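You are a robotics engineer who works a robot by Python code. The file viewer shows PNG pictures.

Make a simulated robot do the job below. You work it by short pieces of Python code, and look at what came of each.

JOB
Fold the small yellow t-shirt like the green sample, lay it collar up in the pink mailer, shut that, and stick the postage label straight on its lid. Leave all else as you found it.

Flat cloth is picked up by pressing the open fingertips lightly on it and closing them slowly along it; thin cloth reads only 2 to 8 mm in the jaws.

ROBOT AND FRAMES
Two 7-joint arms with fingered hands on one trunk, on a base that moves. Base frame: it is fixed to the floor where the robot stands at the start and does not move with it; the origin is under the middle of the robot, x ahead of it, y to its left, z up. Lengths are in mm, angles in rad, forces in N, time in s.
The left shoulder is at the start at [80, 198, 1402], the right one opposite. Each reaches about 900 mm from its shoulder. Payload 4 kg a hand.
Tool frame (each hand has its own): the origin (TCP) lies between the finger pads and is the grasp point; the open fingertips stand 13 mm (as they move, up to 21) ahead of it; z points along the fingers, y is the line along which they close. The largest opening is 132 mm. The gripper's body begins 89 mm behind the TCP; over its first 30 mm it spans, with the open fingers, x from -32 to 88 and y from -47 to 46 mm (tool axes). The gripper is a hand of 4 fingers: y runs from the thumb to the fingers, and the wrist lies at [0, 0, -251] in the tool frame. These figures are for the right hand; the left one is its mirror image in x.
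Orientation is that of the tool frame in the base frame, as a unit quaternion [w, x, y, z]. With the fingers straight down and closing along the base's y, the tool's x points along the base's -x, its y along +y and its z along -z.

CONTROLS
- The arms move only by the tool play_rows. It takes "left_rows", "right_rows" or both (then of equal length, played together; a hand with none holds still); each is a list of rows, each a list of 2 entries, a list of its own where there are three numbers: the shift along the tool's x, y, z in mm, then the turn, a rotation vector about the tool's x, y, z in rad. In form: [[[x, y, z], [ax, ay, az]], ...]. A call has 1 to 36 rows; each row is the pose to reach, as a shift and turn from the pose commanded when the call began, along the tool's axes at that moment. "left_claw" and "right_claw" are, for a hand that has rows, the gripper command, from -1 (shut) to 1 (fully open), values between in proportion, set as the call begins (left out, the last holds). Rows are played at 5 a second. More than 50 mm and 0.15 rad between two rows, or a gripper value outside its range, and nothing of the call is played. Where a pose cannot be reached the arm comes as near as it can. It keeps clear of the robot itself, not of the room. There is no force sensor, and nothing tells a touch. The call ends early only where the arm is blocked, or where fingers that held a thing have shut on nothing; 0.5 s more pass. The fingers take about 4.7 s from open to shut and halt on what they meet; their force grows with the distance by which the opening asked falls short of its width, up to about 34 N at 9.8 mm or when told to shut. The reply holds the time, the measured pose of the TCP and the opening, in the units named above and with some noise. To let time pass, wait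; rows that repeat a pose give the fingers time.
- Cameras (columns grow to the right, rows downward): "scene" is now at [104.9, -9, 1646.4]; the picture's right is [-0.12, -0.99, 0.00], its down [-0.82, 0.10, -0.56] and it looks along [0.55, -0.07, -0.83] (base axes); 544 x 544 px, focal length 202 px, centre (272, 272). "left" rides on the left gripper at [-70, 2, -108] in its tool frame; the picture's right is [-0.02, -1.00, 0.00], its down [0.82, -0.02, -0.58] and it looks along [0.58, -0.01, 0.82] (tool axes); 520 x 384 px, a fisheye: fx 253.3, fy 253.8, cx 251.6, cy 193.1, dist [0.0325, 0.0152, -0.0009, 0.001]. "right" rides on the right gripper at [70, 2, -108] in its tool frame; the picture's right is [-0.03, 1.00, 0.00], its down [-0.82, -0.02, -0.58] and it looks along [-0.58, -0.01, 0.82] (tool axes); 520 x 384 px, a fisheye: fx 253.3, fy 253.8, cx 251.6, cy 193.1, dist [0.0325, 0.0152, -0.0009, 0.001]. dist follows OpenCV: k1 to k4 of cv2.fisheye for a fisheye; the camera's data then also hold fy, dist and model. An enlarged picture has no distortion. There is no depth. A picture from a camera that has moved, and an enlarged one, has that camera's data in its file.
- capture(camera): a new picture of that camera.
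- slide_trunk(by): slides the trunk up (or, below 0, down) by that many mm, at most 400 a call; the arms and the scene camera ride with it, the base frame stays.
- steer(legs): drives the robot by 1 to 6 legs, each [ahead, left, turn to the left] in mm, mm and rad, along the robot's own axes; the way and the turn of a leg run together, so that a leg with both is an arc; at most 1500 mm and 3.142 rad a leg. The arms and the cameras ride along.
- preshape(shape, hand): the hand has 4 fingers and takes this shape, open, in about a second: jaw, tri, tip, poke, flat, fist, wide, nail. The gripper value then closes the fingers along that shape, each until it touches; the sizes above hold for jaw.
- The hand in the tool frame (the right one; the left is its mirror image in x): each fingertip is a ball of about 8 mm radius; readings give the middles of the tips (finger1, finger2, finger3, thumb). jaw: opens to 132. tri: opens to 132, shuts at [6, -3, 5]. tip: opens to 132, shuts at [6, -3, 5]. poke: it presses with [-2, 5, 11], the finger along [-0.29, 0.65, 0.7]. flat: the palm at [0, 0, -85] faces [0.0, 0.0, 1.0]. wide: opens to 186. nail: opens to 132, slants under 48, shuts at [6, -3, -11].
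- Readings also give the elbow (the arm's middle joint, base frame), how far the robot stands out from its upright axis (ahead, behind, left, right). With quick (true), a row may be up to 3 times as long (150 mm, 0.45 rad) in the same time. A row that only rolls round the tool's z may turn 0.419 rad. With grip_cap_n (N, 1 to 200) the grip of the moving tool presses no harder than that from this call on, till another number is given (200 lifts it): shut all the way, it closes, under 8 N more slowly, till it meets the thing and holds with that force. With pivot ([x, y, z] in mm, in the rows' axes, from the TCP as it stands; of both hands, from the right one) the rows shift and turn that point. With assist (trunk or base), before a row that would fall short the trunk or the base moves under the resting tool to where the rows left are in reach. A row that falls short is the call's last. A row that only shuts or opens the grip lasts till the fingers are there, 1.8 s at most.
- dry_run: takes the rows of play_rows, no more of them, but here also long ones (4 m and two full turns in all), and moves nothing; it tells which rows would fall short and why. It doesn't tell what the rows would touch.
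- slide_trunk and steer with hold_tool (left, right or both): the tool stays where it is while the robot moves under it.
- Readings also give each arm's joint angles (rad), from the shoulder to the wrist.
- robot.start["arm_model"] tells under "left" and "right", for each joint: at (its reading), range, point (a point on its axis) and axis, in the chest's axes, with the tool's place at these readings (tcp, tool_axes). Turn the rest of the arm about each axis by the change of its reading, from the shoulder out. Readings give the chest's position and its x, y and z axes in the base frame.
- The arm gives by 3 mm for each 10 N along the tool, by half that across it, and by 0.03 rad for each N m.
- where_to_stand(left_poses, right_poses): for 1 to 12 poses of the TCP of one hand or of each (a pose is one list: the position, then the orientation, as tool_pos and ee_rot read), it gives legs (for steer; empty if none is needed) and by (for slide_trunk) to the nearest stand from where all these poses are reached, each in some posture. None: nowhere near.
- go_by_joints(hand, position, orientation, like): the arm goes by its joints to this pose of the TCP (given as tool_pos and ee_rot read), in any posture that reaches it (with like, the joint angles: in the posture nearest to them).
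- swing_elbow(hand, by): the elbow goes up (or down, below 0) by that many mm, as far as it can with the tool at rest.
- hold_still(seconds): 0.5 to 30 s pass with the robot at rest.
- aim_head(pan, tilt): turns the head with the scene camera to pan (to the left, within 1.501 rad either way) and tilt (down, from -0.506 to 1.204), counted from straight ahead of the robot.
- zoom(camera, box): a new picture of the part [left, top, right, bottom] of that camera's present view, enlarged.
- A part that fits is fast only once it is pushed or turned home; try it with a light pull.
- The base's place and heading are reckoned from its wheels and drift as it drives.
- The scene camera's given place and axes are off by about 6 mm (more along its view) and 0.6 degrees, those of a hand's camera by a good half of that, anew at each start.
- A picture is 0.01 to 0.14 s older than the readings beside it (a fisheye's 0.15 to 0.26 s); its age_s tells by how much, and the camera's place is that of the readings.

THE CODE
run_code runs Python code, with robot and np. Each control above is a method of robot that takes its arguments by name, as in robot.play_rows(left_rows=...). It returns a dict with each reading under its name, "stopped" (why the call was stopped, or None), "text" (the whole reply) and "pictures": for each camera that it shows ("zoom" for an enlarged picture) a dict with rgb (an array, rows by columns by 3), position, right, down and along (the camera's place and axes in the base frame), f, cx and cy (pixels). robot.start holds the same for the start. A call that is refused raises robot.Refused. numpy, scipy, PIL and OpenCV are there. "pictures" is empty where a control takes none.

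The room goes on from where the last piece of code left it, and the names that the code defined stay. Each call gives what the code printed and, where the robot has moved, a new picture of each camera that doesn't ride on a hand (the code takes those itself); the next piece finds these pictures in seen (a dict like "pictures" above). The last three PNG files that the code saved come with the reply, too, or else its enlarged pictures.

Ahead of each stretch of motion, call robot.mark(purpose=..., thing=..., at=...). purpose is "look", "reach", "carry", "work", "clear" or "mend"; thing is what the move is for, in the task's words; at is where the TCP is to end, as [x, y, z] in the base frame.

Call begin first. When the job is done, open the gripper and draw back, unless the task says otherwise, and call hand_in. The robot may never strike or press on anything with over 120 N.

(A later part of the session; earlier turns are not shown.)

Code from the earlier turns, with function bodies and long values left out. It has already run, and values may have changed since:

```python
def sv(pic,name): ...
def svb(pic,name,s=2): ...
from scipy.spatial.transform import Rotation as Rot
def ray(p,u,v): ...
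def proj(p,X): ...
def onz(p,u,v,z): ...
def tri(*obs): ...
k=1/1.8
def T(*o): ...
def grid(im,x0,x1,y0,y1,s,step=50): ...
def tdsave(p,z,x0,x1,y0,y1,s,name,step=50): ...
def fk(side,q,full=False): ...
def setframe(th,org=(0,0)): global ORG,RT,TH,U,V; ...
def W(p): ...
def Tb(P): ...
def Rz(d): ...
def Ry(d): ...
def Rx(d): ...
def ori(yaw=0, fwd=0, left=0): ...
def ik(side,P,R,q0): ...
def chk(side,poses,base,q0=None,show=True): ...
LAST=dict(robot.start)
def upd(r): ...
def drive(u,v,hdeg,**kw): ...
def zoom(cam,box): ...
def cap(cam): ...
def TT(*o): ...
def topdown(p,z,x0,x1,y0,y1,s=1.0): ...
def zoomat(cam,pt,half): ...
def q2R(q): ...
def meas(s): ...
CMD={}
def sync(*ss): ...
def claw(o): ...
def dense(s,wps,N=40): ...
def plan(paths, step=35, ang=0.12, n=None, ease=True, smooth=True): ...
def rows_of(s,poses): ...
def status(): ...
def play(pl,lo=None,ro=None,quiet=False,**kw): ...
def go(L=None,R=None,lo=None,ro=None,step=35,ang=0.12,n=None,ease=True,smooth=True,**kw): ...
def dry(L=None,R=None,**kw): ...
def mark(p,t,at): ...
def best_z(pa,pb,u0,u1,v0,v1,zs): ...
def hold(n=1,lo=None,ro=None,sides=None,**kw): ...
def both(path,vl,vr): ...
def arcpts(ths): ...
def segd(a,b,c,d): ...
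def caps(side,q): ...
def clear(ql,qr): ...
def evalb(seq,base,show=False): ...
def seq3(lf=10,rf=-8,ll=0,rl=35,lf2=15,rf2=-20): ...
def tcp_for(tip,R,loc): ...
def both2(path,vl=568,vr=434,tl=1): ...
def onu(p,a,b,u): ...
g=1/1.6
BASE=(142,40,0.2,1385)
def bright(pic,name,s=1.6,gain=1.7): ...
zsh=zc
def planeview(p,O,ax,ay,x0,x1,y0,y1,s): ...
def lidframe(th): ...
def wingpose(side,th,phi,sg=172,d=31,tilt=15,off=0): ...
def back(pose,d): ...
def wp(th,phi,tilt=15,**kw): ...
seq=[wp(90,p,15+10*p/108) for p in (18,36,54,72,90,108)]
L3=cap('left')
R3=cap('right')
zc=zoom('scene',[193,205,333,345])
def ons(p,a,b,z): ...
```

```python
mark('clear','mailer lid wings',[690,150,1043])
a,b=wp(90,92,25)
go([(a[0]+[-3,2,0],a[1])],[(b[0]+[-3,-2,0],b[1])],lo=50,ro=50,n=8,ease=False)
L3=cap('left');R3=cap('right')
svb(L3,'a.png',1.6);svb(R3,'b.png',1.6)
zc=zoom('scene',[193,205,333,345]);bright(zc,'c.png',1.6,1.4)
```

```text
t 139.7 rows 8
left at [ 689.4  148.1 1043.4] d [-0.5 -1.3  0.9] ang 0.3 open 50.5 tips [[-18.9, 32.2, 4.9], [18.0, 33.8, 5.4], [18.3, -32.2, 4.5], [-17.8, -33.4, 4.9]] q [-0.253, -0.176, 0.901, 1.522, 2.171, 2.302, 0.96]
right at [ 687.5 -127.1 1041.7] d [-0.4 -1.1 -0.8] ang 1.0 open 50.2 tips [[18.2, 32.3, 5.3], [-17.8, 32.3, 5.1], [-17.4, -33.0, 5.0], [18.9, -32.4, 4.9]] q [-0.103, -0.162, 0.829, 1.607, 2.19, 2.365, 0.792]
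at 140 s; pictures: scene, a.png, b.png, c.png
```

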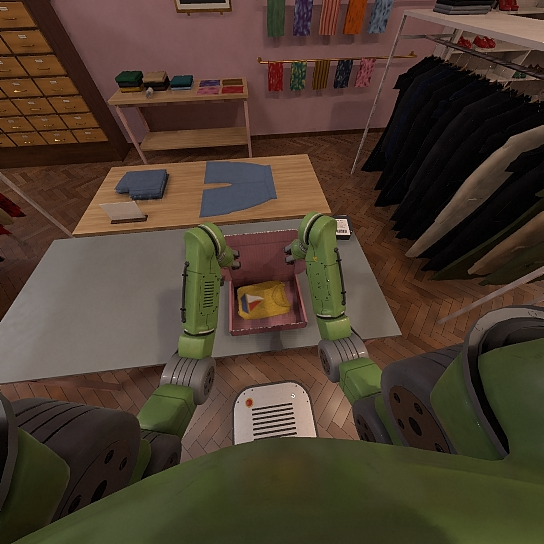

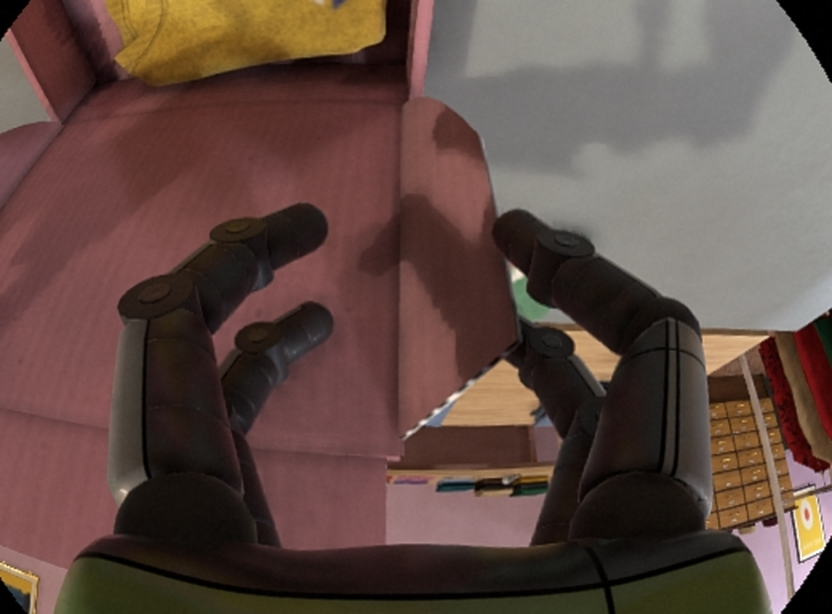

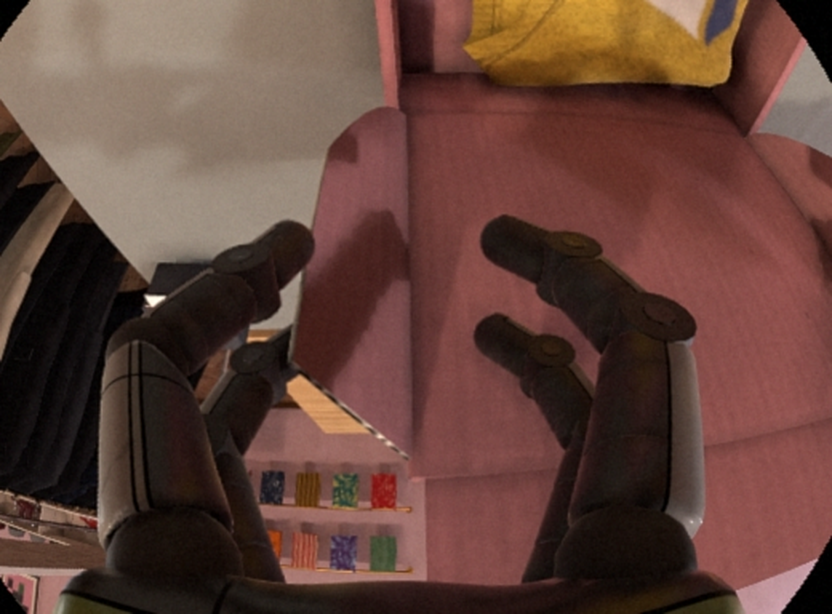

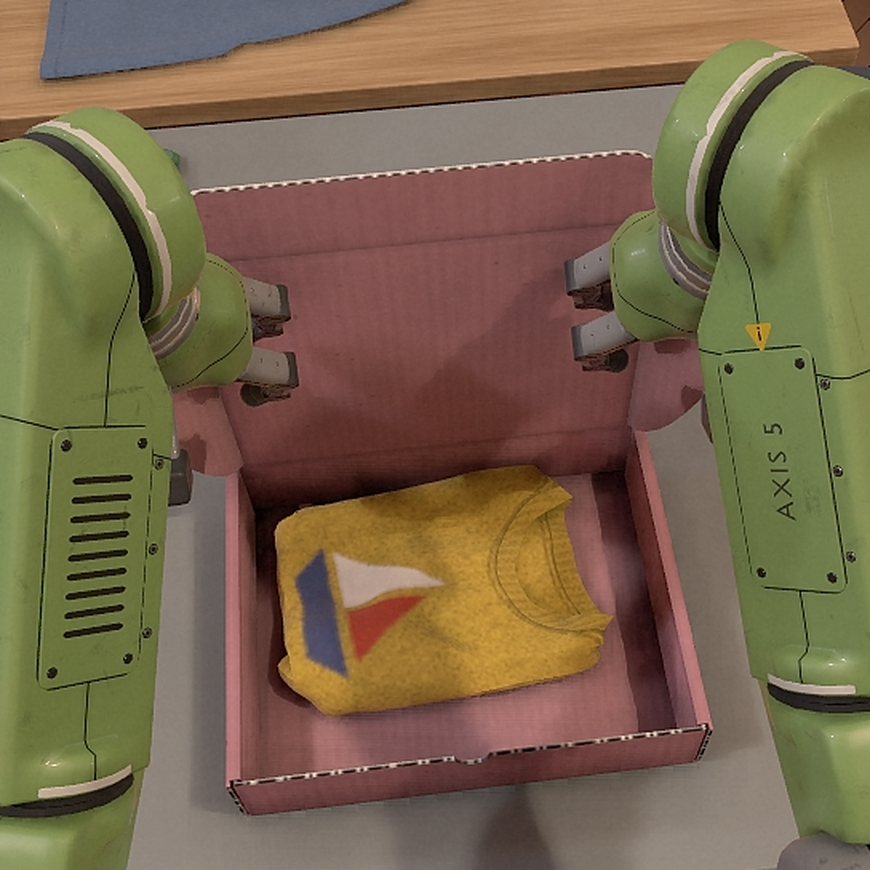

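```python
print('FL top',ons(zc,232*g,782*g,866),'FR top',ons(zc,706*g,724*g,866),'FL bot',ons(zc,246*g,813*g,802),'FR bot',ons(zc,697*g,760*g,802))
print('L corner',TT((L3,399*g,455*g),(zc,205*g,263*g)))
print('L hinge',TT((L3,405*g,100*g),(zc,240*g,470*g),(R3,752*g,135*g)))
print('R hinge',TT((R3,405*g,110*g),(zc,635*g,430*g),(L3,62*g,122*g)))
print('L wing tip',ons(L3,520*g,341*g,1066),'L corner',ons(L3,399*g,455*g,1091))
print('R wing tip',ons(R3,290*g,364*g,1066),'R corner',ons(R3,414*g,478*g,1091))
print('crease in scene',ons(zc,310*g,251*g,1091),ons(zc,560*g,229*g,1091),'flap top',ons(zc,310*g,179*g,1149),ons(zc,545*g,158*g,1149))
for s in('left','right'):
    p,R=meas(s); print(s,[p+R@np.array(t) for t in LAST[s+'_fingertips']])
bright(zoom('left',[240,100,400,290]),'a.png',1.5,2.2);bright(zoom('right',[110,110,290,310]),'b.png',1.5,2.2)
```

```text
FL top [508.2 156.4 866. ] FR top [ 509.2 -136.9  866. ] FL bot [508.5 158.2 802. ] FR bot [ 507.6 -139.8  802. ]
L corner (array([ 732. ,  141.7, 1084.9]), [8.7, 8.7])
L hinge (array([724.9, 149.7, 873.4]), [2.3, 1.8, 1.0])
R hinge (array([ 731.1, -130.3,  862.1]), [3.0, 3.9, 1.8])
L wing tip [ 674.5  179.5 1066. ] L corner [ 704.3  148.9 1091. ]
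R wing tip [ 683.9 -159.7 1066. ] R corner [ 740.3 -126.  1091. ]
crease in scene [ 727.2   73.4 1091. ] [ 726.7  -67.8 1091. ] flap top [ 724.7   66.6 1149. ] [ 725.1  -56.9 1149. ]
left [array([ 675.6,  115.4, 1030.9]), array([ 709.3,  115. , 1046. ]), array([ 706.7,  180.9, 1047.1]), array([ 674.1,  181. , 1031.6])]
right [array([ 674.3,  -94.4, 1029.2]), array([ 707.1,  -95.5, 1044.1]), array([ 704.2, -160.8, 1044.5]), array([ 671. , -159. , 1029.7])]
at 140 s; pictures: a.png, b.png
```

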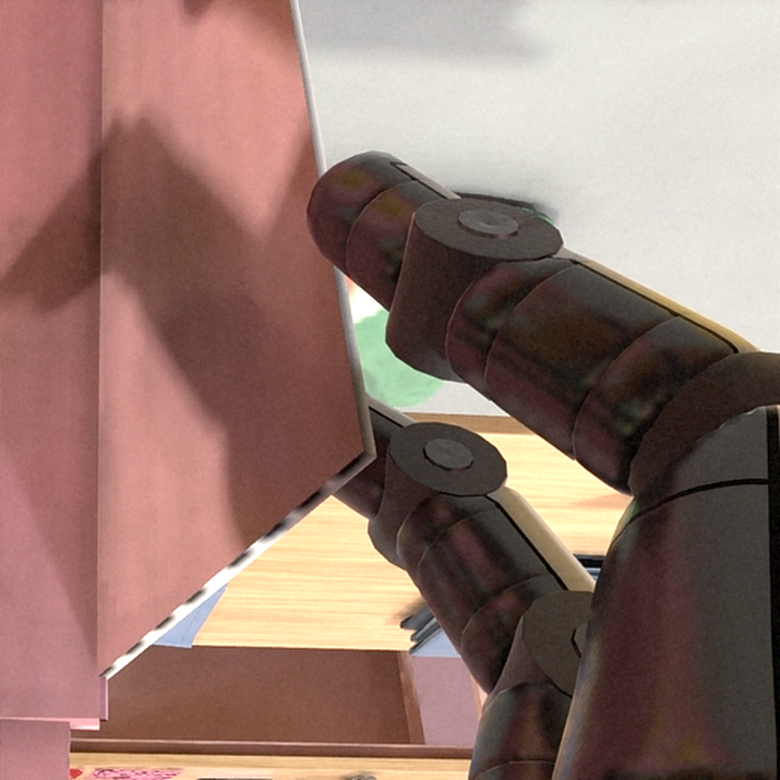

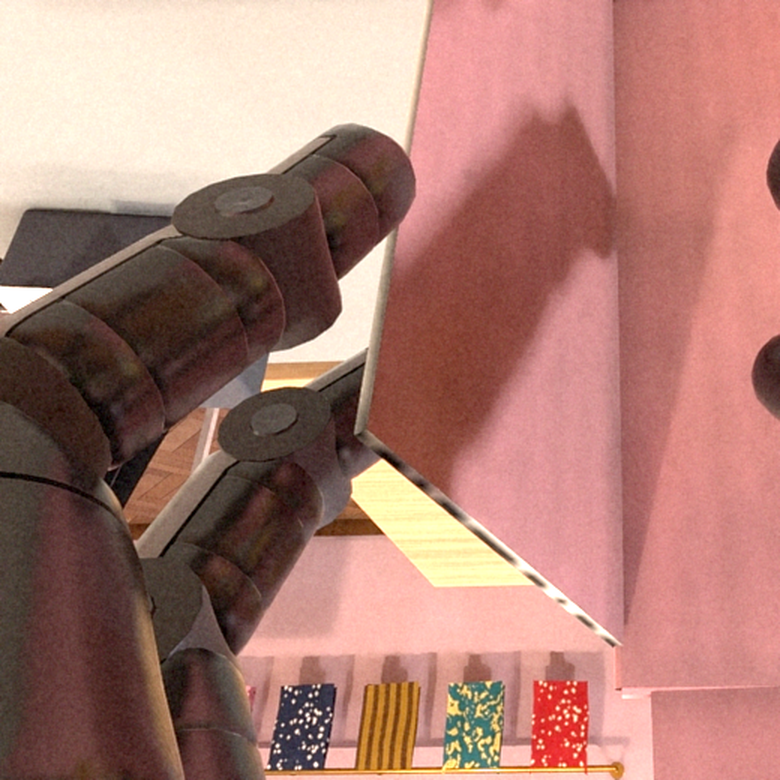

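```python
mark('clear','mailer lid wings',[655,170,1110])
pl_,Rl=CMD['left']; pr_,Rr=CMD['right']
Lp=[(pl_+[-8,8,22],Rl),(pl_+[-45,35,70],ori(175,32,-4))]
Rp=[(pr_+[-8,-8,22],Rr),(pr_+[-45,-30,85],ori(15,32,4))]
print(Rot.from_matrix(Rl@ori(180,25).T).magnitude(),Rot.from_matrix(Rr@ori(0,25).T).magnitude())
dry(Lp,Rp,step=18)
go(Lp,Rp,step=18)
L3=cap('left');R3=cap('right')
svb(L3,'a.png',1.6);svb(R3,'b.png',1.6)
zc=zoom('scene',[193,205,333,345]);bright(zc,'c.png',1.6,1.4)
```

```text
0.03490658503988665 0.03490658503988658
7 every row is in reach
left fingertips at the last pose, as now bent (base frame): [[648.0, -1.0, 1100.0], [676.0, -11.0, 1119.0], [697.0, 51.0, 1118.0], [668.0, 60.0, 1099.0]]
right fingertips at the last pose, as now bent (base frame): [[577.0, -273.0, 1112.0], [607.0, -271.0, 1130.0], [606.0, -337.0, 1135.0], [574.0, -337.0, 1116.0]]
t 142.1 rows 7
left at [ 644.1  183.  1113.5] d [-0.8 -1.4  1. ] ang 0.0 open 50.2 tips [[-18.9, 32.2, 4.9], [18.0, 33.8, 5.4], [18.3, -32.2, 4.5], [-17.8, -33.4, 4.9]] q [-0.134, -0.408, 1.08, 1.78, 2.203, 2.421, 0.705]
right at [ 643.3 -155.9 1128. ] d [0.4 0.1 0.5] ang 1.2 open 50.2 tips [[18.2, 32.3, 5.3], [-17.8, 32.3, 5.1], [-17.4, -33.0, 5.0], [18.9, -32.4, 4.9]] q [0.031, -0.391, 1.126, 1.759, 2.187, 2.552, 0.321]
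at 142 s; pictures: scene, a.png, b.png, c.png
```

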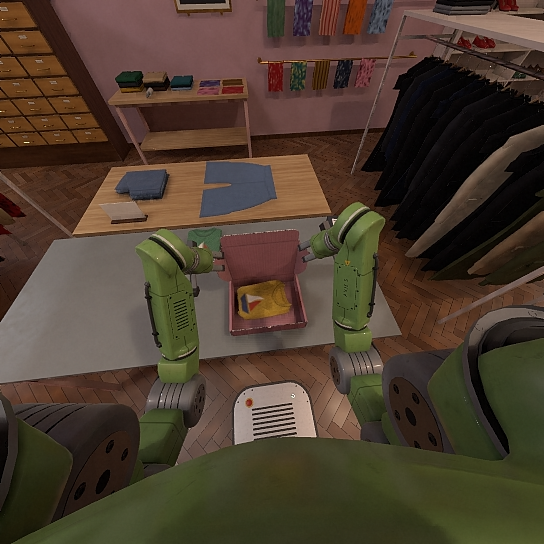

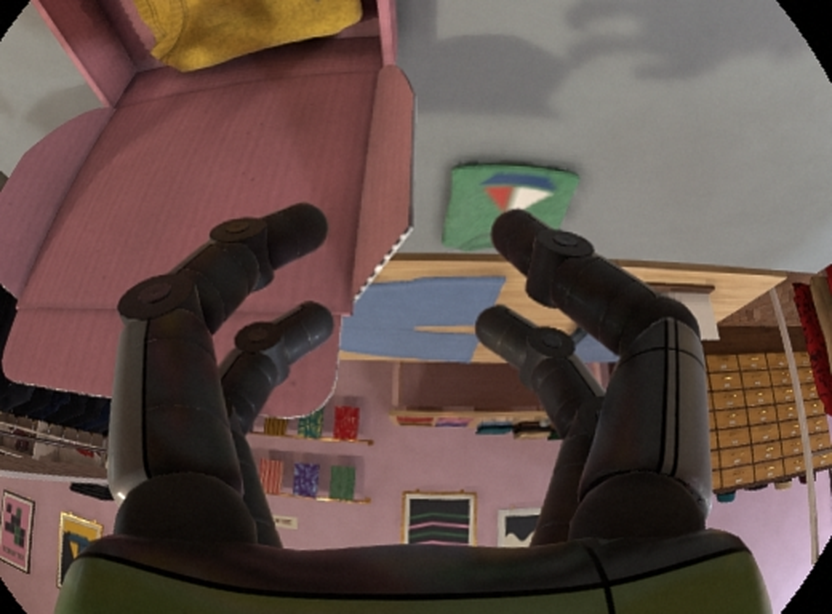

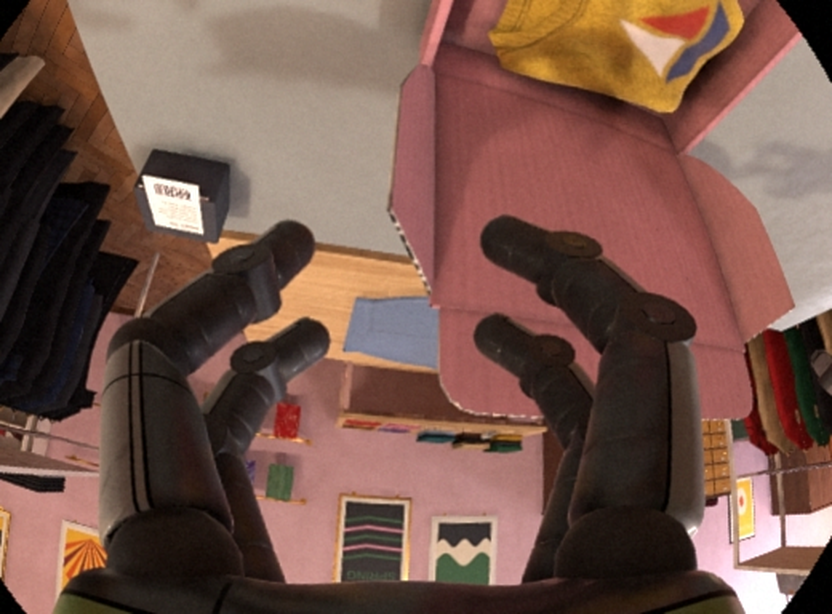

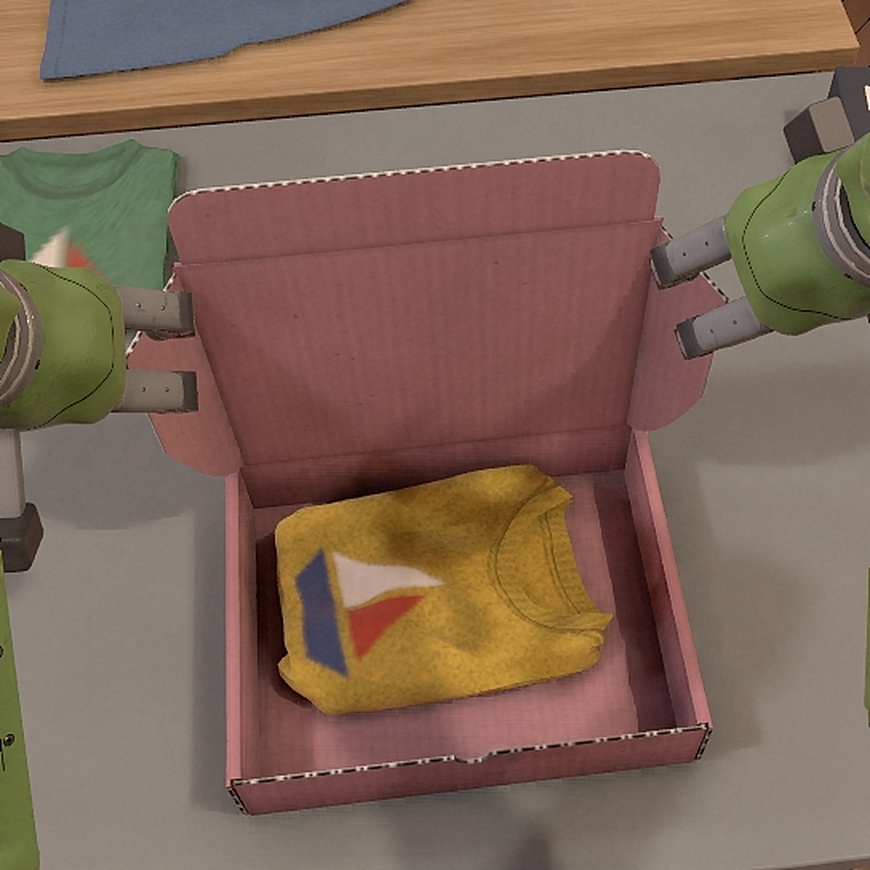

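```python
status()
print('L wing tip',TT((L3,412*g,227*g),(R3,794*g,305*g),(zc,126*g,360*g)))
print('R wing tip',TT((R3,389*g,207*g),(zc,728*g,300*g)))
print('L corner',TT((L3,352*g,315*g),(R3,744*g,352*g),(zc,175*g,263*g)))
print('R corner',TT((R3,431*g,305*g),(L3,20*g,306*g),(zc,663*g,217*g)))
print('L hinge',TT((L3,385*g,67*g),(R3,680*g,152*g),(zc,241*g,467*g)))
print('R hinge',TT((R3,433*g,66*g),(L3,115*g,107*g),(zc,636*g,430*g)))
print('FL top',ons(zc,232*g,782*g,866),'FR top',ons(zc,706*g,724*g,866))
zd=zoom('right',[75,80,155,160]); bright(zd,'a.png',1.7,1.3)
```

```text
left at [ 644.1  183.  1113.5] d [-0.8 -1.4  1. ] ang 0.0 open 50.2 tips [[-18.9, 32.2, 4.9], [18.0, 33.8, 5.4], [18.3, -32.2, 4.5], [-17.8, -33.4, 4.9]] q [-0.134, -0.408, 1.08, 1.78, 2.203, 2.421, 0.705]
right at [ 643.3 -155.9 1128. ] d [0.4 0.1 0.5] ang 1.2 open 50.2 tips [[18.2, 32.3, 5.3], [-17.8, 32.3, 5.1], [-17.4, -33.0, 5.0], [18.9, -32.4, 4.9]] q [0.031, -0.391, 1.126, 1.759, 2.187, 2.552, 0.321]
L wing tip (array([ 685.1,  182.5, 1061.1]), [1.9, 0.9, 2.2])
R wing tip (array([ 684.8, -159.2, 1062.8]), [1.4, 1.4])
L corner (array([ 727.5,  150.2, 1089.7]), [2.4, 1.9, 1.9])
R corner (array([ 729.7, -126.4, 1087.3]), [2.4, 3.0, 2.4])
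L hinge (array([730.6, 152.8, 863.9]), [3.6, 1.6, 4.9])
R hinge (array([ 731.5, -131. ,  859. ]), [4.0, 1.8, 5.0])
FL top [507.7 156.4 866. ] FR top [ 508.8 -137.   866. ]
at 142 s; pictures: a.png
```

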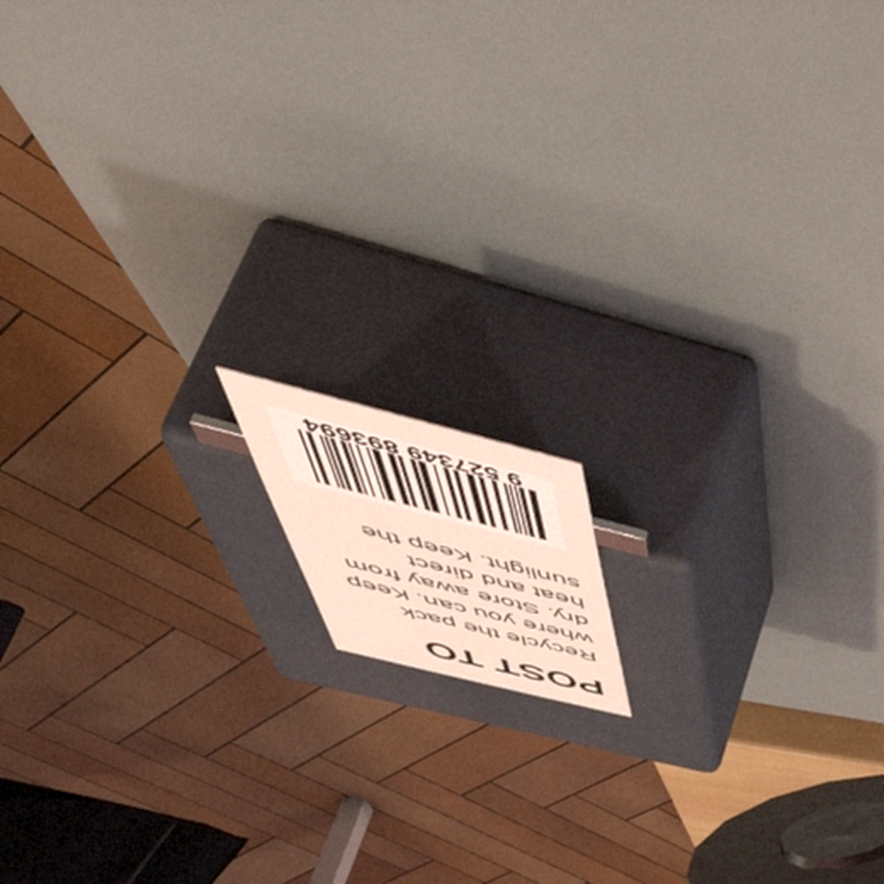

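```python
HU,HZ=733.,865.; VL,VR=149.,-126.5; VC=11.
CU,CZ=728.5,1090.
def flap_pt(phi,d,off):
    p=np.radians(phi); dd=np.array([-np.sin(p),0,np.cos(p)]); out=np.array([np.cos(p),0,np.sin(p)])
    return np.array([CU,-10,CZ])+d*dd+off*out
def fl1(phi,tau): 
    R=ori(90,tau); return (tcp_for(flap_pt(phi,42,0),R,[0,0,5]),R)
def fl2(phi,tau,half):
    R=ori(90,tau); return (tcp_for(flap_pt(phi,44,9.5),R,[0,-half,5]),R)
Rs=[back(fl1(0,22),45),fl1(0,22),fl1(25,48),fl1(50,73),fl1(75,97),fl2(95,97,16),fl2(115,97,22),fl2(135,97,22)]
chk('right',Rs,BASE,LAST['right_joint angles'])
def pushpose(side,th,phi,sg=182,d=36,fwd=15,lean=16):
    s,n=lidframe(th); g_=1 if side=='left' else -1; w=np.array([0,g_,0.]); p=np.radians(phi)
    dd=w*np.cos(p)+n*np.sin(p); out=w*np.sin(p)-n*np.cos(p)
    ball=np.array([HU,VL if side=='left' else VR,HZ])+s*sg+dd*d+out*9.5
    R=ori(90,fwd,-g_*lean); return tcp_for(ball,R,[18*g_,0,5]),R
for fwd,lean in((15,16),(25,12)):
    print(fwd,lean)
    evalb([(pushpose('left',t,p,fwd=fwd,lean=lean),pushpose('right',t,p,fwd=fwd,lean=lean)) for t,p in[(89,45),(89,97),(70,97),(50,97),(30,97),(18,95)]],BASE,True)
```

```text
right [ 709.8  -10.  1178.4] err 0 0 -0.35 0.01 1.42 0.89 1.97 2.56 -0.75 elbow [ 383.4  -96.8 1229.8]
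right [ 726.6  -10.  1136.6] err 0 0 -0.34 0.03 1.26 0.96 2.09 2.41 -0.64 elbow [ 387.6  -97.8 1206.1]
right [ 707.   -10.  1131.4] err 0 0 -0.46 -0.35 1.06 1.58 2.23 1.83 -0.24 elbow [ 294.  -121.7 1124.2]
right [ 691.5  -10.  1118.5] err 0 0 -0.57 -0.54 0.75 1.83 2.15 1.11 0.33 elbow [ 209.  -165.6 1084.4]
right [ 683.   -10.  1100.3] err 0 0 -0.61 -0.43 0.34 1.80 1.38 0.70 1.32 elbow [ 181.4 -185.6 1062.3]
right [ 680.8  -10.  1079.1] err 0 0 -0.61 -0.41 0.29 1.77 1.29 0.71 1.42 elbow [ 180.2 -186.7 1060.2]
right [ 682.3  -10.  1057.6] err 0 0 -0.61 -0.38 0.24 1.72 1.20 0.72 1.53 elbow [ 182.2 -185.1 1057.8]
right [ 688.4  -10.  1043.2] err 0 0 -0.59 -0.34 0.21 1.68 1.14 0.71 1.60 elbow [ 187.2 -180.9 1055.7]
15 16
[ 709.8  199.8 1046.3] [ 709.8 -177.3 1046.3] err 0 0 clear 264 0.06 -0.06 1.01 1.18 2.55 2.37 -0.79 | 0.21 -0.03 0.98 1.17 2.54 2.43 -0.95
[ 691.6  172.7 1046. ] [ 691.6 -150.2 1046. ] err 0 0 clear 262 0.00 -0.14 1.03 1.25 2.53 2.38 -0.74 | 0.15 -0.12 1.01 1.25 2.52 2.45 -0.91
[ 634.8  172.7 1023.1] [ 634.8 -150.2 1023.1] err 0 0 clear 255 0.00 -0.37 1.05 1.46 2.54 2.37 -0.74 | 0.17 -0.35 1.04 1.45 2.52 2.45 -0.93
[586.5 172.7 980.4] [ 586.5 -150.2  980.4] err 0 0 clear 248 0.00 -0.54 0.96 1.64 2.62 2.23 -0.67 | 0.20 -0.52 0.95 1.63 2.62 2.32 -0.89
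[555.6 172.7 923.7] [ 555.6 -150.2  923.7] err 0 0 clear 244 0.00 -0.62 0.82 1.71 2.75 2.00 -0.58 | 0.22 -0.60 0.81 1.70 2.75 2.09 -0.82
[547.3 174.  886. ] [ 547.3 -151.5  886. ] err 0 0 clear 242 0.01 -0.62 0.74 1.69 2.83 1.85 -0.54 | 0.23 -0.60 0.73 1.67 2.83 1.95 -0.79
25 12
[ 709.   199.7 1047.3] [ 709.  -177.2 1047.3] err 0 0 clear 260 0.02 -0.19 0.97 1.40 2.60 2.15 -0.65 | 0.18 -0.16 0.93 1.41 2.63 2.21 -0.80
[ 690.8  172.6 1047. ] [ 690.8 -150.1 1047. ] err 0 0 clear 263 -0.05 -0.26 0.98 1.47 2.56 2.16 -0.59 | 0.11 -0.24 0.95 1.49 2.59 2.22 -0.75
[ 634.   172.6 1024.1] [ 634.  -150.1 1024.1] err 0 0 clear 260 -0.06 -0.47 0.96 1.68 2.58 2.12 -0.56 | 0.13 -0.45 0.94 1.69 2.62 2.19 -0.75
[585.6 172.6 981.4] [ 585.6 -150.1  981.4] err 0 0 clear 257 -0.07 -0.63 0.85 1.84 2.66 1.95 -0.48 | 0.16 -0.61 0.83 1.85 2.72 2.02 -0.71
[554.8 172.6 924.7] [ 554.8 -150.1  924.7] err 0 0 clear 255 -0.08 -0.71 0.71 1.87 2.78 1.71 -0.38 | 0.18 -0.66 0.65 1.91 2.84 1.80 -0.66
[546.5 173.9 887. ] [ 546.5 -151.4  887. ] err 0 1 clear 265 -0.08 -0.69 0.61 1.85 2.84 1.57 -0.34 | 0.18 -0.23 -0.21 2.32 2.84 1.78 -0.66
at 142 s; pictures: none, as the robot has not moved
```

```python
Rp=[((665,-95,1185),ori(55,27,2)),back(fl1(0,22),48)]
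Lp=[((645,225,1115),ori(135,24,-9)),((665,250,1095),ori(90,15,-14))]
dry(Lp,Rp,step=28)
mark('reach','mailer front flap',fl1(0,22)[0])
go(Lp,Rp,lo=2,ro=26,step=28)
R3=cap('right'); svb(R3,'a.png',1.6)
```

```text
15 every row is in reach
left fingertips at the last pose, as now bent (base frame): [[679.0, 105.0, 1079.0], [670.0, 72.0, 1087.0], [733.0, 61.0, 1104.0], [741.0, 95.0, 1095.0]]
right fingertips at the last pose, as now bent (base frame): [[657.0, -188.0, 1163.0], [665.0, -153.0, 1162.0], [725.0, -168.0, 1186.0], [716.0, -204.0, 1186.0]]
t 146.2 rows 15
left at [ 665.2  248.8 1095.2] d [ 0.2 -1.2  0.2] ang 0.4 open 0.0 tips [[-17.2, 5.6, 4.7], [18.1, 6.2, 4.6], [17.4, -5.9, 4.7], [-18.0, -8.1, 4.9]] q [0.185, -0.346, 1.478, 1.056, 2.421, 2.546, -1.023]
right at [ 711.7  -10.1 1178.7] d [ 3.  -0.1 -2.4] ang 1.1 open 25.9 tips [[18.3, 20.8, 5.6], [-17.6, 20.8, 5.5], [-17.6, -20.7, 4.9], [19.5, -21.4, 5.5]] q [-0.363, 0.01, 1.475, 0.829, 1.95, 2.576, -0.756]
at 146 s; pictures: scene, a.png
```

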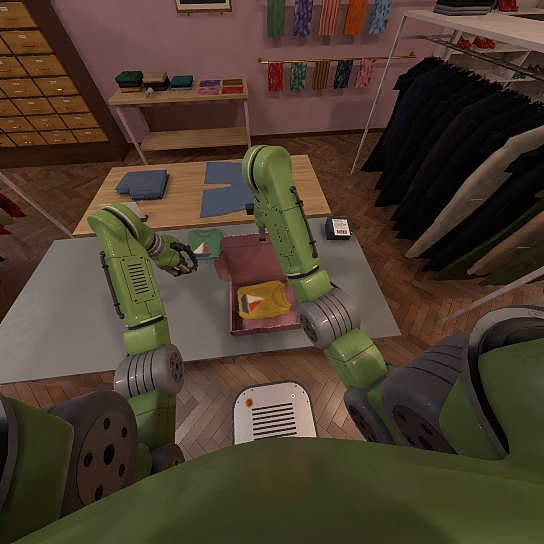

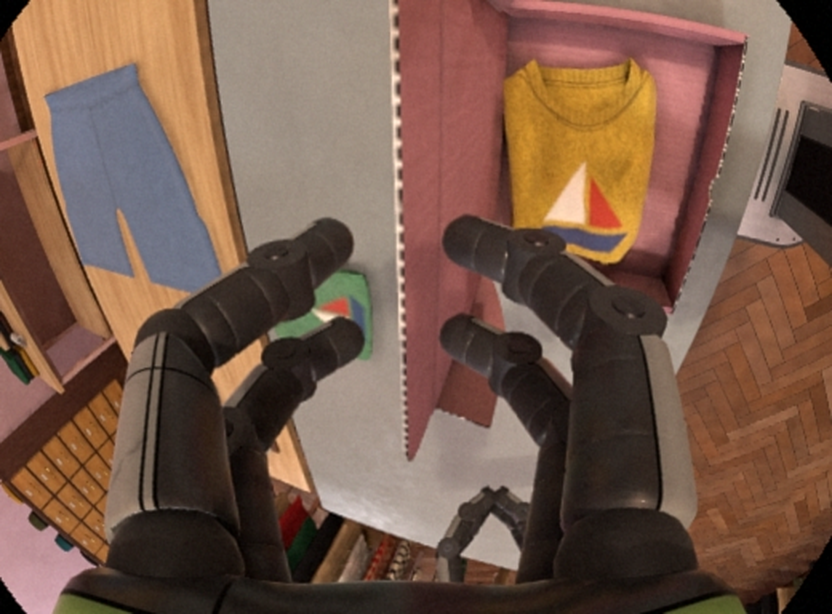

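```python
sync('right')
go(R=[fl1(0,22)],ro=16,step=14)
hold(1,ro=7)
mark('work','mailer front flap',fl2(135,97,22)[0])
Rp=[fl1(25,48),fl1(50,73),fl1(75,97)]
dry(R=Rp,ang=0.11)
go(R=Rp,ang=0.11)
R3=cap('right'); svb(R3,'a.png',1.6); L3=cap('left'); svb(L3,'b.png',1.6)
zc=zoom('scene',[193,205,333,345]);bright(zc,'c.png',1.6,1.4)
```

```text
t 147.5 rows 4
left at [ 665.   248.5 1095.5] d [ 0.  -1.5  0.5] ang 0.4 open 0.0 tips [[-17.2, 5.6, 4.7], [18.1, 6.2, 4.6], [17.4, -5.9, 4.7], [-18.0, -8.1, 4.9]] q [0.183, -0.346, 1.48, 1.056, 2.421, 2.548, -1.023]
right at [ 725.9  -10.  1136.5] d [-0.8  0.  -0.1] ang 0.3 open 16.2 tips [[18.4, 16.4, 4.9], [-18.9, 15.7, 5.1], [-18.5, -16.1, 4.8], [18.6, -16.1, 5.1]] q [-0.349, 0.01, 1.302, 0.948, 2.072, 2.435, -0.653]
t 148.4 rows 1
left at [ 665.   248.5 1095.6] d [ 0.  -1.5  0.6] ang 0.4 open 0.5 tips [[-17.2, 5.6, 4.7], [18.2, 6.3, 4.0], [18.6, -6.2, 4.0], [-18.0, -8.1, 4.9]] q [0.183, -0.346, 1.48, 1.056, 2.421, 2.548, -1.023]
right at [ 726.1   -9.9 1136.9] d [-0.6  0.1  0.3] ang 0.2 open 7.0 tips [[18.0, 10.2, 5.1], [-18.1, 8.0, 5.3], [-18.0, -11.1, 3.7], [17.8, -10.7, 5.4]] q [-0.349, 0.01, 1.302, 0.948, 2.072, 2.433, -0.653]
14 every row is in reach
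right fingertips at the last pose, as now bent (base frame): [[663.0, -190.0, 1091.0], [671.0, -155.0, 1091.0], [668.0, -154.0, 1112.0], [660.0, -189.0, 1112.0]]
t 151.7 rows 14
left at [ 664.3  247.7 1095.6] d [-0.7 -2.3  0.6] ang 0.2 open 0.8 tips [[-17.2, 5.6, 4.7], [18.2, 6.3, 4.0], [18.6, -6.2, 4.0], [-18.0, -8.1, 4.9]] q [0.183, -0.339, 1.477, 1.047, 2.424, 2.546, -1.03]
right at [ 680.8   -9.9 1102.9] d [-2.2  0.1  2.6] ang 0.5 open 8.6 tips [[18.2, 7.4, 2.8], [-17.8, 7.3, 2.3], [-17.6, -9.9, 4.0], [18.3, -10.4, 4.3]] q [-0.62, -0.421, 0.3, 1.866, 1.428, 0.709, 1.253]
at 152 s; pictures: scene, a.png, b.png, c.png
```

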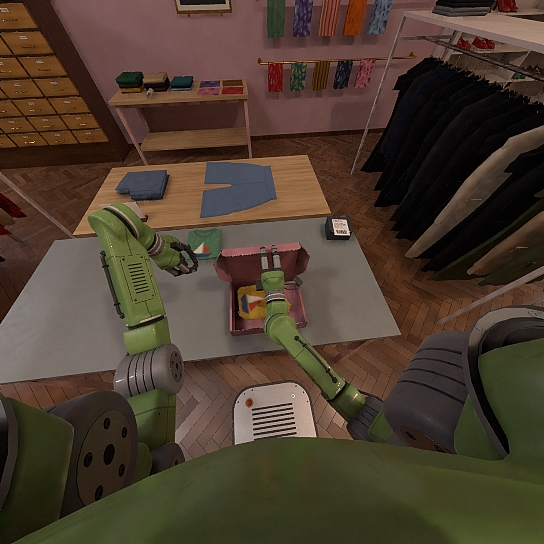

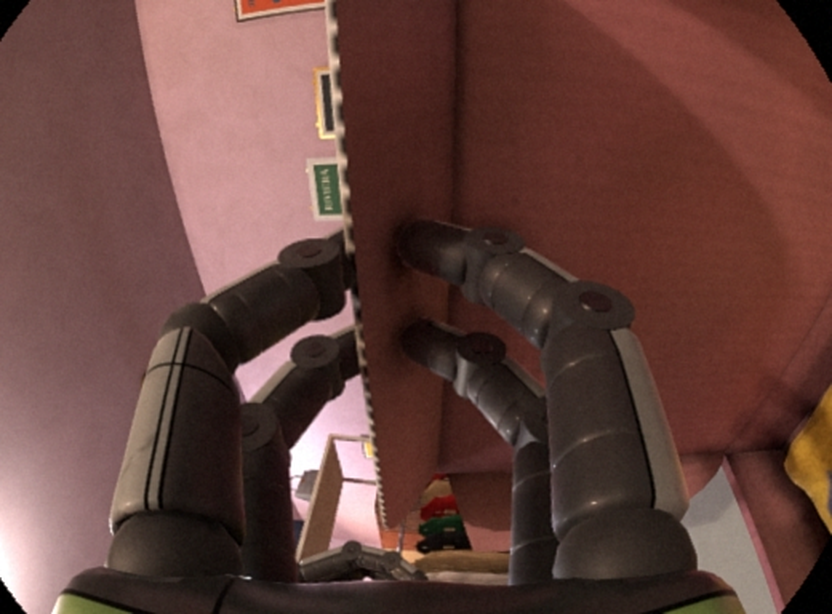

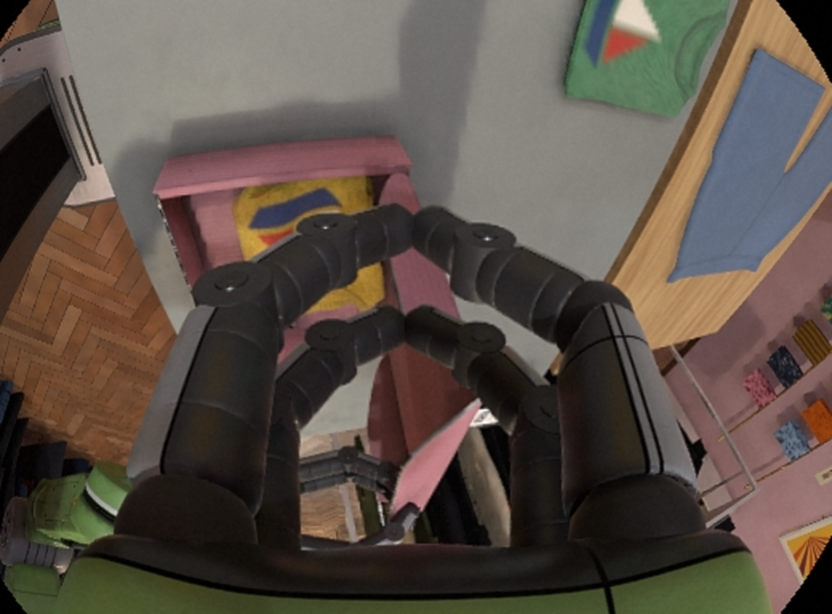

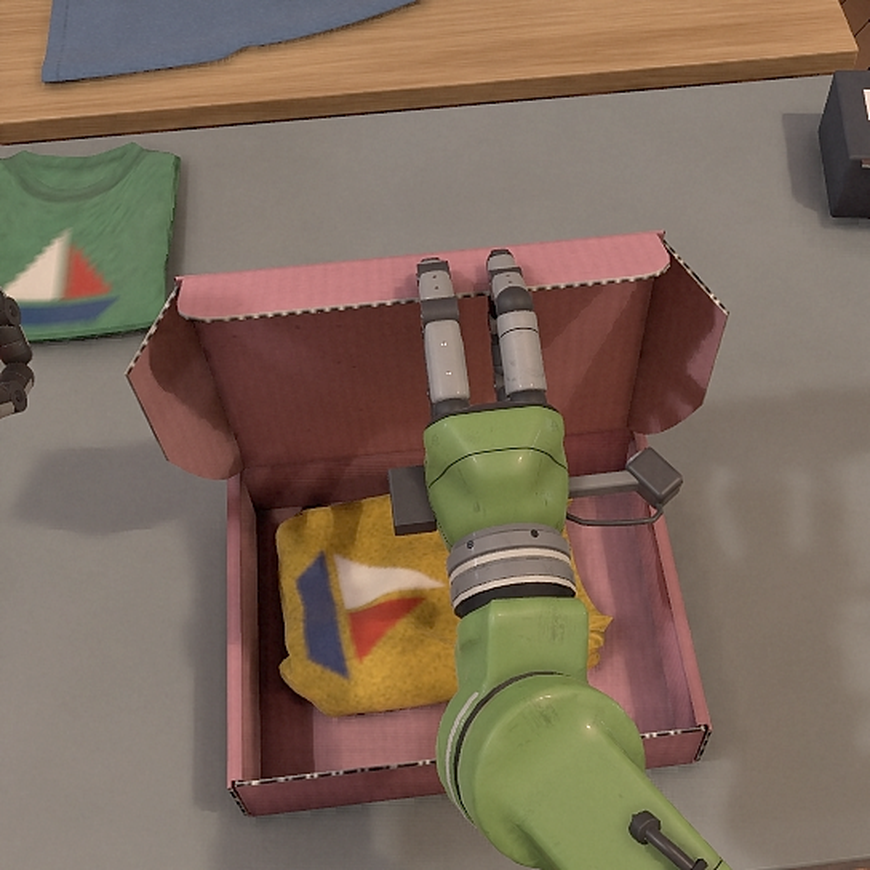

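```python
print('crease',ons(zc,180*g,277*g,1089),ons(zc,662*g,234*g,1089))
CU,CZ=721.,1089.
def fl3(phi,tau,half,d=39):
    R=ori(90,tau); return (tcp_for(flap_pt(phi,d,9.5),R,[0,-half,4]),R)
go(R=[fl3(90,99,10),fl3(110,101,10)],step=8)
go(R=[fl3(125,101,14),fl3(142,101,19)],ro=24,n=6,ease=False)
R3=cap('right'); svb(R3,'a.png',1.6); L3=cap('left'); svb(L3,'b.png',1.6)
zc=zoom('scene',[193,205,333,345]);bright(zc,'c.png',1.6,1.4)
```

```text
crease [ 721.2  146.9 1089. ] [ 720.4 -126.  1089. ]
t 153.0 rows 4
left at [ 664.   247.8 1095.7] d [-1.  -2.2  0.7] ang 0.2 open 0.8 tips [[-17.2, 5.6, 4.7], [18.2, 6.3, 4.0], [18.6, -6.2, 4.0], [-18.0, -8.1, 4.9]] q [0.183, -0.339, 1.477, 1.049, 2.424, 2.546, -1.03]
right at [ 677.3   -9.5 1077.9] d [-1.8  0.5  3.9] ang 0.4 open 7.3 tips [[18.7, 3.9, 2.1], [-18.6, 4.4, 2.0], [-18.0, -11.0, 5.1], [19.1, -11.0, 5.3]] q [-0.621, -0.353, 0.169, 1.796, 1.107, 0.731, 1.585]
t 154.7 rows 6
left at [ 663.6  247.7 1096. ] d [-1.4 -2.3  1. ] ang 0.2 open 0.8 tips [[-18.0, 7.5, 6.1], [18.1, 8.5, 4.5], [17.7, -9.5, 5.6], [-17.9, -9.2, 5.5]] q [0.183, -0.339, 1.477, 1.049, 2.424, 2.546, -1.03]
right at [ 687.3   -9.3 1051.8] d [-1.9  0.7  7.1] ang 0.8 open 20.2 tips [[17.7, 2.1, -1.0], [-18.6, 2.1, -0.5], [-18.1, -15.4, 3.2], [19.3, -15.4, 3.1]] q [-0.599, -0.286, 0.113, 1.705, 0.976, 0.74, 1.735]
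at 155 s; pictures: scene, a.png, b.png, c.png
```

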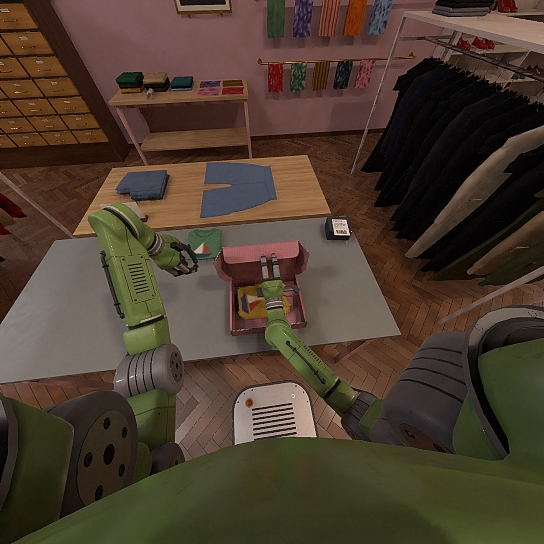

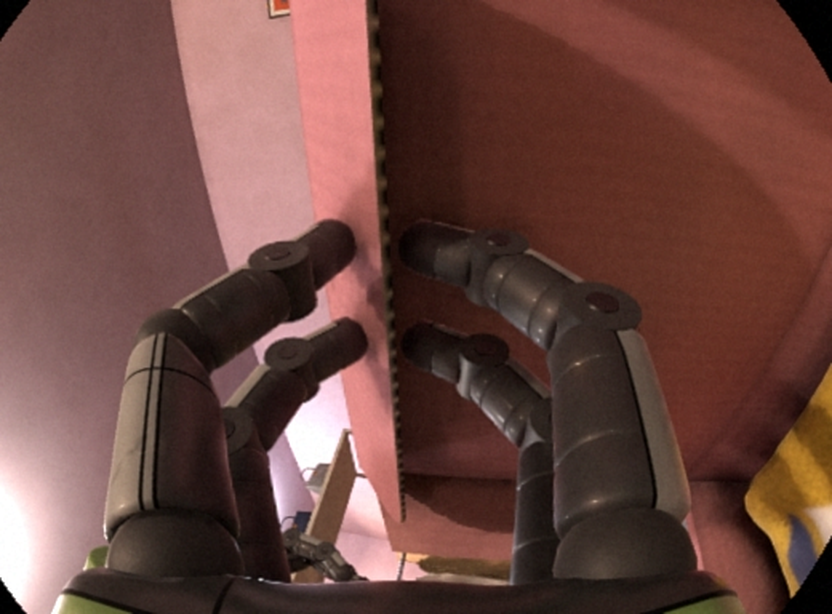

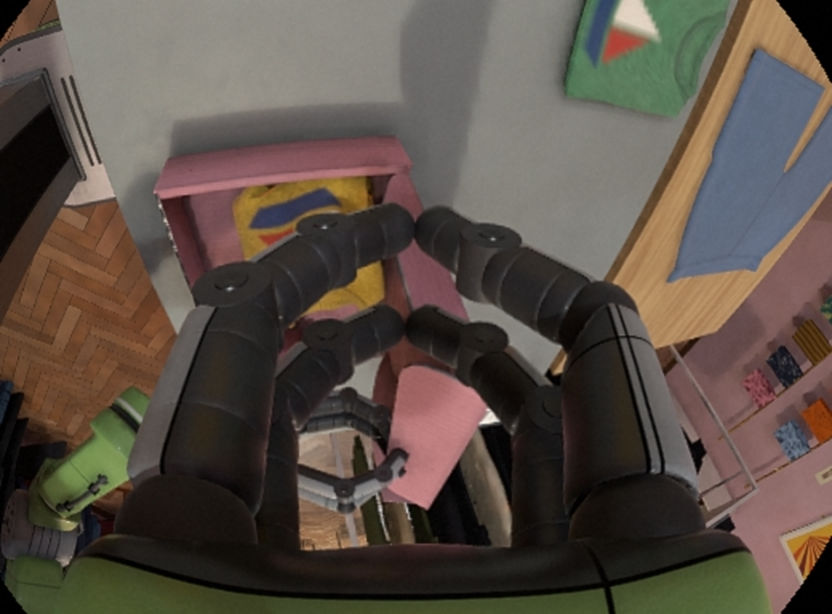

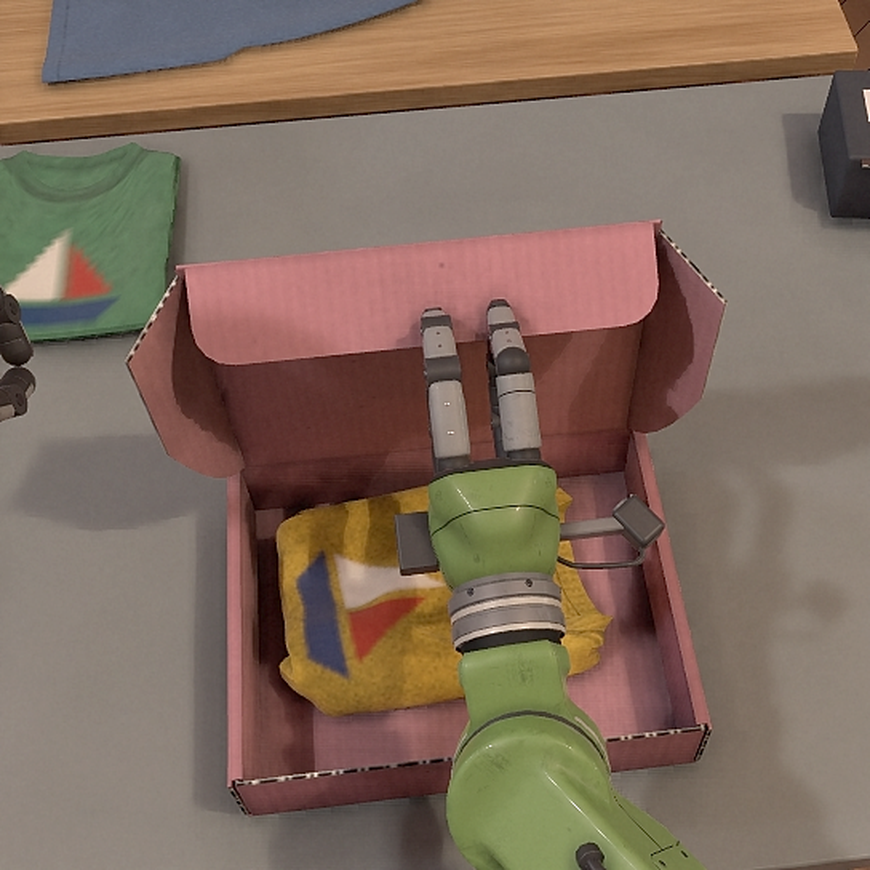

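```python
mark('clear','mailer front flap',[660,-225,1095])
Rp=[((672,-10,1068),ori(90,99)),((640,-14,1086),ori(90,95)),((612,-50,1100),ori(90,75,3)),((620,-160,1105),ori(90,42,8)),((662,-226,1095),ori(90,15,14))]
chk('right',Rp,BASE,LAST['right_joint angles'])
dry(R=Rp,step=24)
go(R=Rp[:2],ro=30,step=14)
go(R=Rp[2:],ro=2,step=28)
R3=cap('right'); svb(R3,'a.png',1.6); L3=cap('left'); svb(L3,'b.png',1.6)
zc=zoom('scene',[193,205,333,345]);bright(zc,'c.png',1.6,1.4)
```

```text
right [ 672.  -10. 1068.] err 0 0 -0.63 -0.37 0.18 1.79 1.15 0.74 1.55 elbow [ 176.6 -190.4 1056.7]
right [ 640.  -14. 1086.] err 0 0 -0.70 -0.51 0.27 1.92 1.35 0.82 1.29 elbow [ 156.  -213.7 1066.7]
right [ 612.  -50. 1100.] err 0 0 -0.61 -0.77 0.56 2.14 2.06 1.00 0.57 elbow [ 125.  -225.7 1093.3]
right [ 620. -160. 1105.] err 0 0 0.13 -0.73 1.08 1.95 2.71 1.91 -0.62 elbow [ 201.3 -154.7 1114.8]
right [ 662. -226. 1095.] err 0 0 0.33 -0.28 1.45 0.99 2.44 2.57 -1.17 elbow [ 337.6 -196.6 1191.3]
17 every row is in reach
right fingertips at the last pose, as now bent (base frame): [[583.0, -392.0, 1092.0], [591.0, -358.0, 1100.0], [608.0, -363.0, 1101.0], [600.0, -397.0, 1092.0]]
t 156.4 rows 6
left at [ 664.7  247.7 1095.5] d [-0.3 -2.3  0.5] ang 0.3 open 9.2 tips [[-17.7, 2.9, 1.0], [17.7, 5.5, 1.4], [18.7, -4.4, 1.5], [-17.4, -6.4, 1.8]] q [0.183, -0.339, 1.478, 1.047, 2.423, 2.546, -1.03]
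right at [ 639.9  -14.4 1086. ] d [-0.1 -0.4  0. ] ang 0.2 open 28.9 tips [[18.7, 15.8, 3.1], [-17.4, 15.2, 3.1], [-18.6, -21.2, 4.3], [18.9, -20.8, 3.9]] q [-0.719, -0.518, 0.272, 1.937, 1.36, 0.833, 1.271]
STOPPED stopped in row 11 (right hand): the arm was blocked; the commanded pose is now the measured one
left at [ 665.9  247.6 1095.7] d [ 0.9 -2.4  0.7] ang 0.3 open 5.1 tips [[-18.1, 5.5, 3.7], [17.9, 6.7, 4.6], [18.6, -7.5, 3.9], [-17.4, -8.1, 4.0]] q [0.183, -0.337, 1.477, 1.047, 2.423, 2.546, -1.03]
right at [ 622.1 -162.3 1104.2] d [-39.9  63.7   9.2] ang 25.3 open 0.0 tips [[18.1, 6.3, 4.9], [-17.8, 5.5, 5.1], [-17.7, -7.2, 4.7], [19.4, -5.0, 5.6]] q [0.148, -0.764, 1.176, 1.878, 2.719, 1.963, -0.661]
Traceback (most recent call last):
  File "code74", line 7, in <module>
    go(R=Rp[2:],ro=2,step=28)
    ~~^^^^^^^^^^^^^^^^^^^^^^^
  File "code11", line 55, in go
    return play(plan(paths,step,ang,n,ease,smooth),lo,ro,**kw)
  File "code11", line 48, in play
    print('STOPPED',r['stopped']); status(); sync(*pl.keys()); raise RuntimeError('stopped')
                                                               ^^^^^^^^^^^^^^^^^^^^^^^^^^^^^
RuntimeError: stopped
at 160 s; pictures: scene
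```

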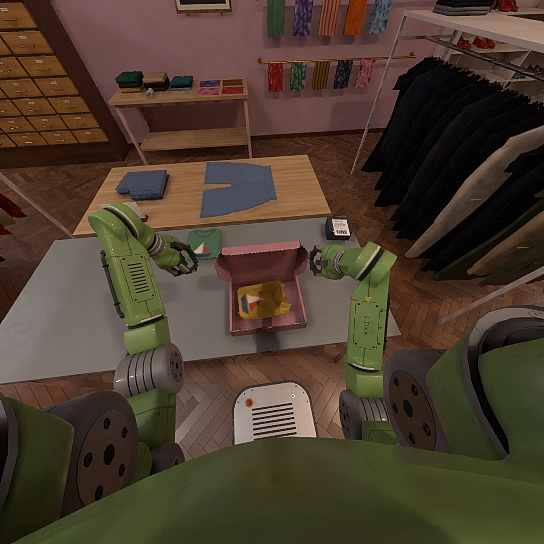

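```python
print(LAST['right_elbow'],LAST['chest position'],LAST['trunk travel left (down, up)'])
R3=cap('right'); svb(R3,'a.png',1.6); L3=cap('left'); svb(L3,'b.png',1.6)
zc=zoom('scene',[203,205,343,345]);bright(zc,'c.png',1.6,1.4)
```

```text
[166.0, -202.0, 1121.0] [151.5, 2.8, 1381.6] [-791.0, 49.0]
at 160 s; pictures: a.png, b.png, c.png
```

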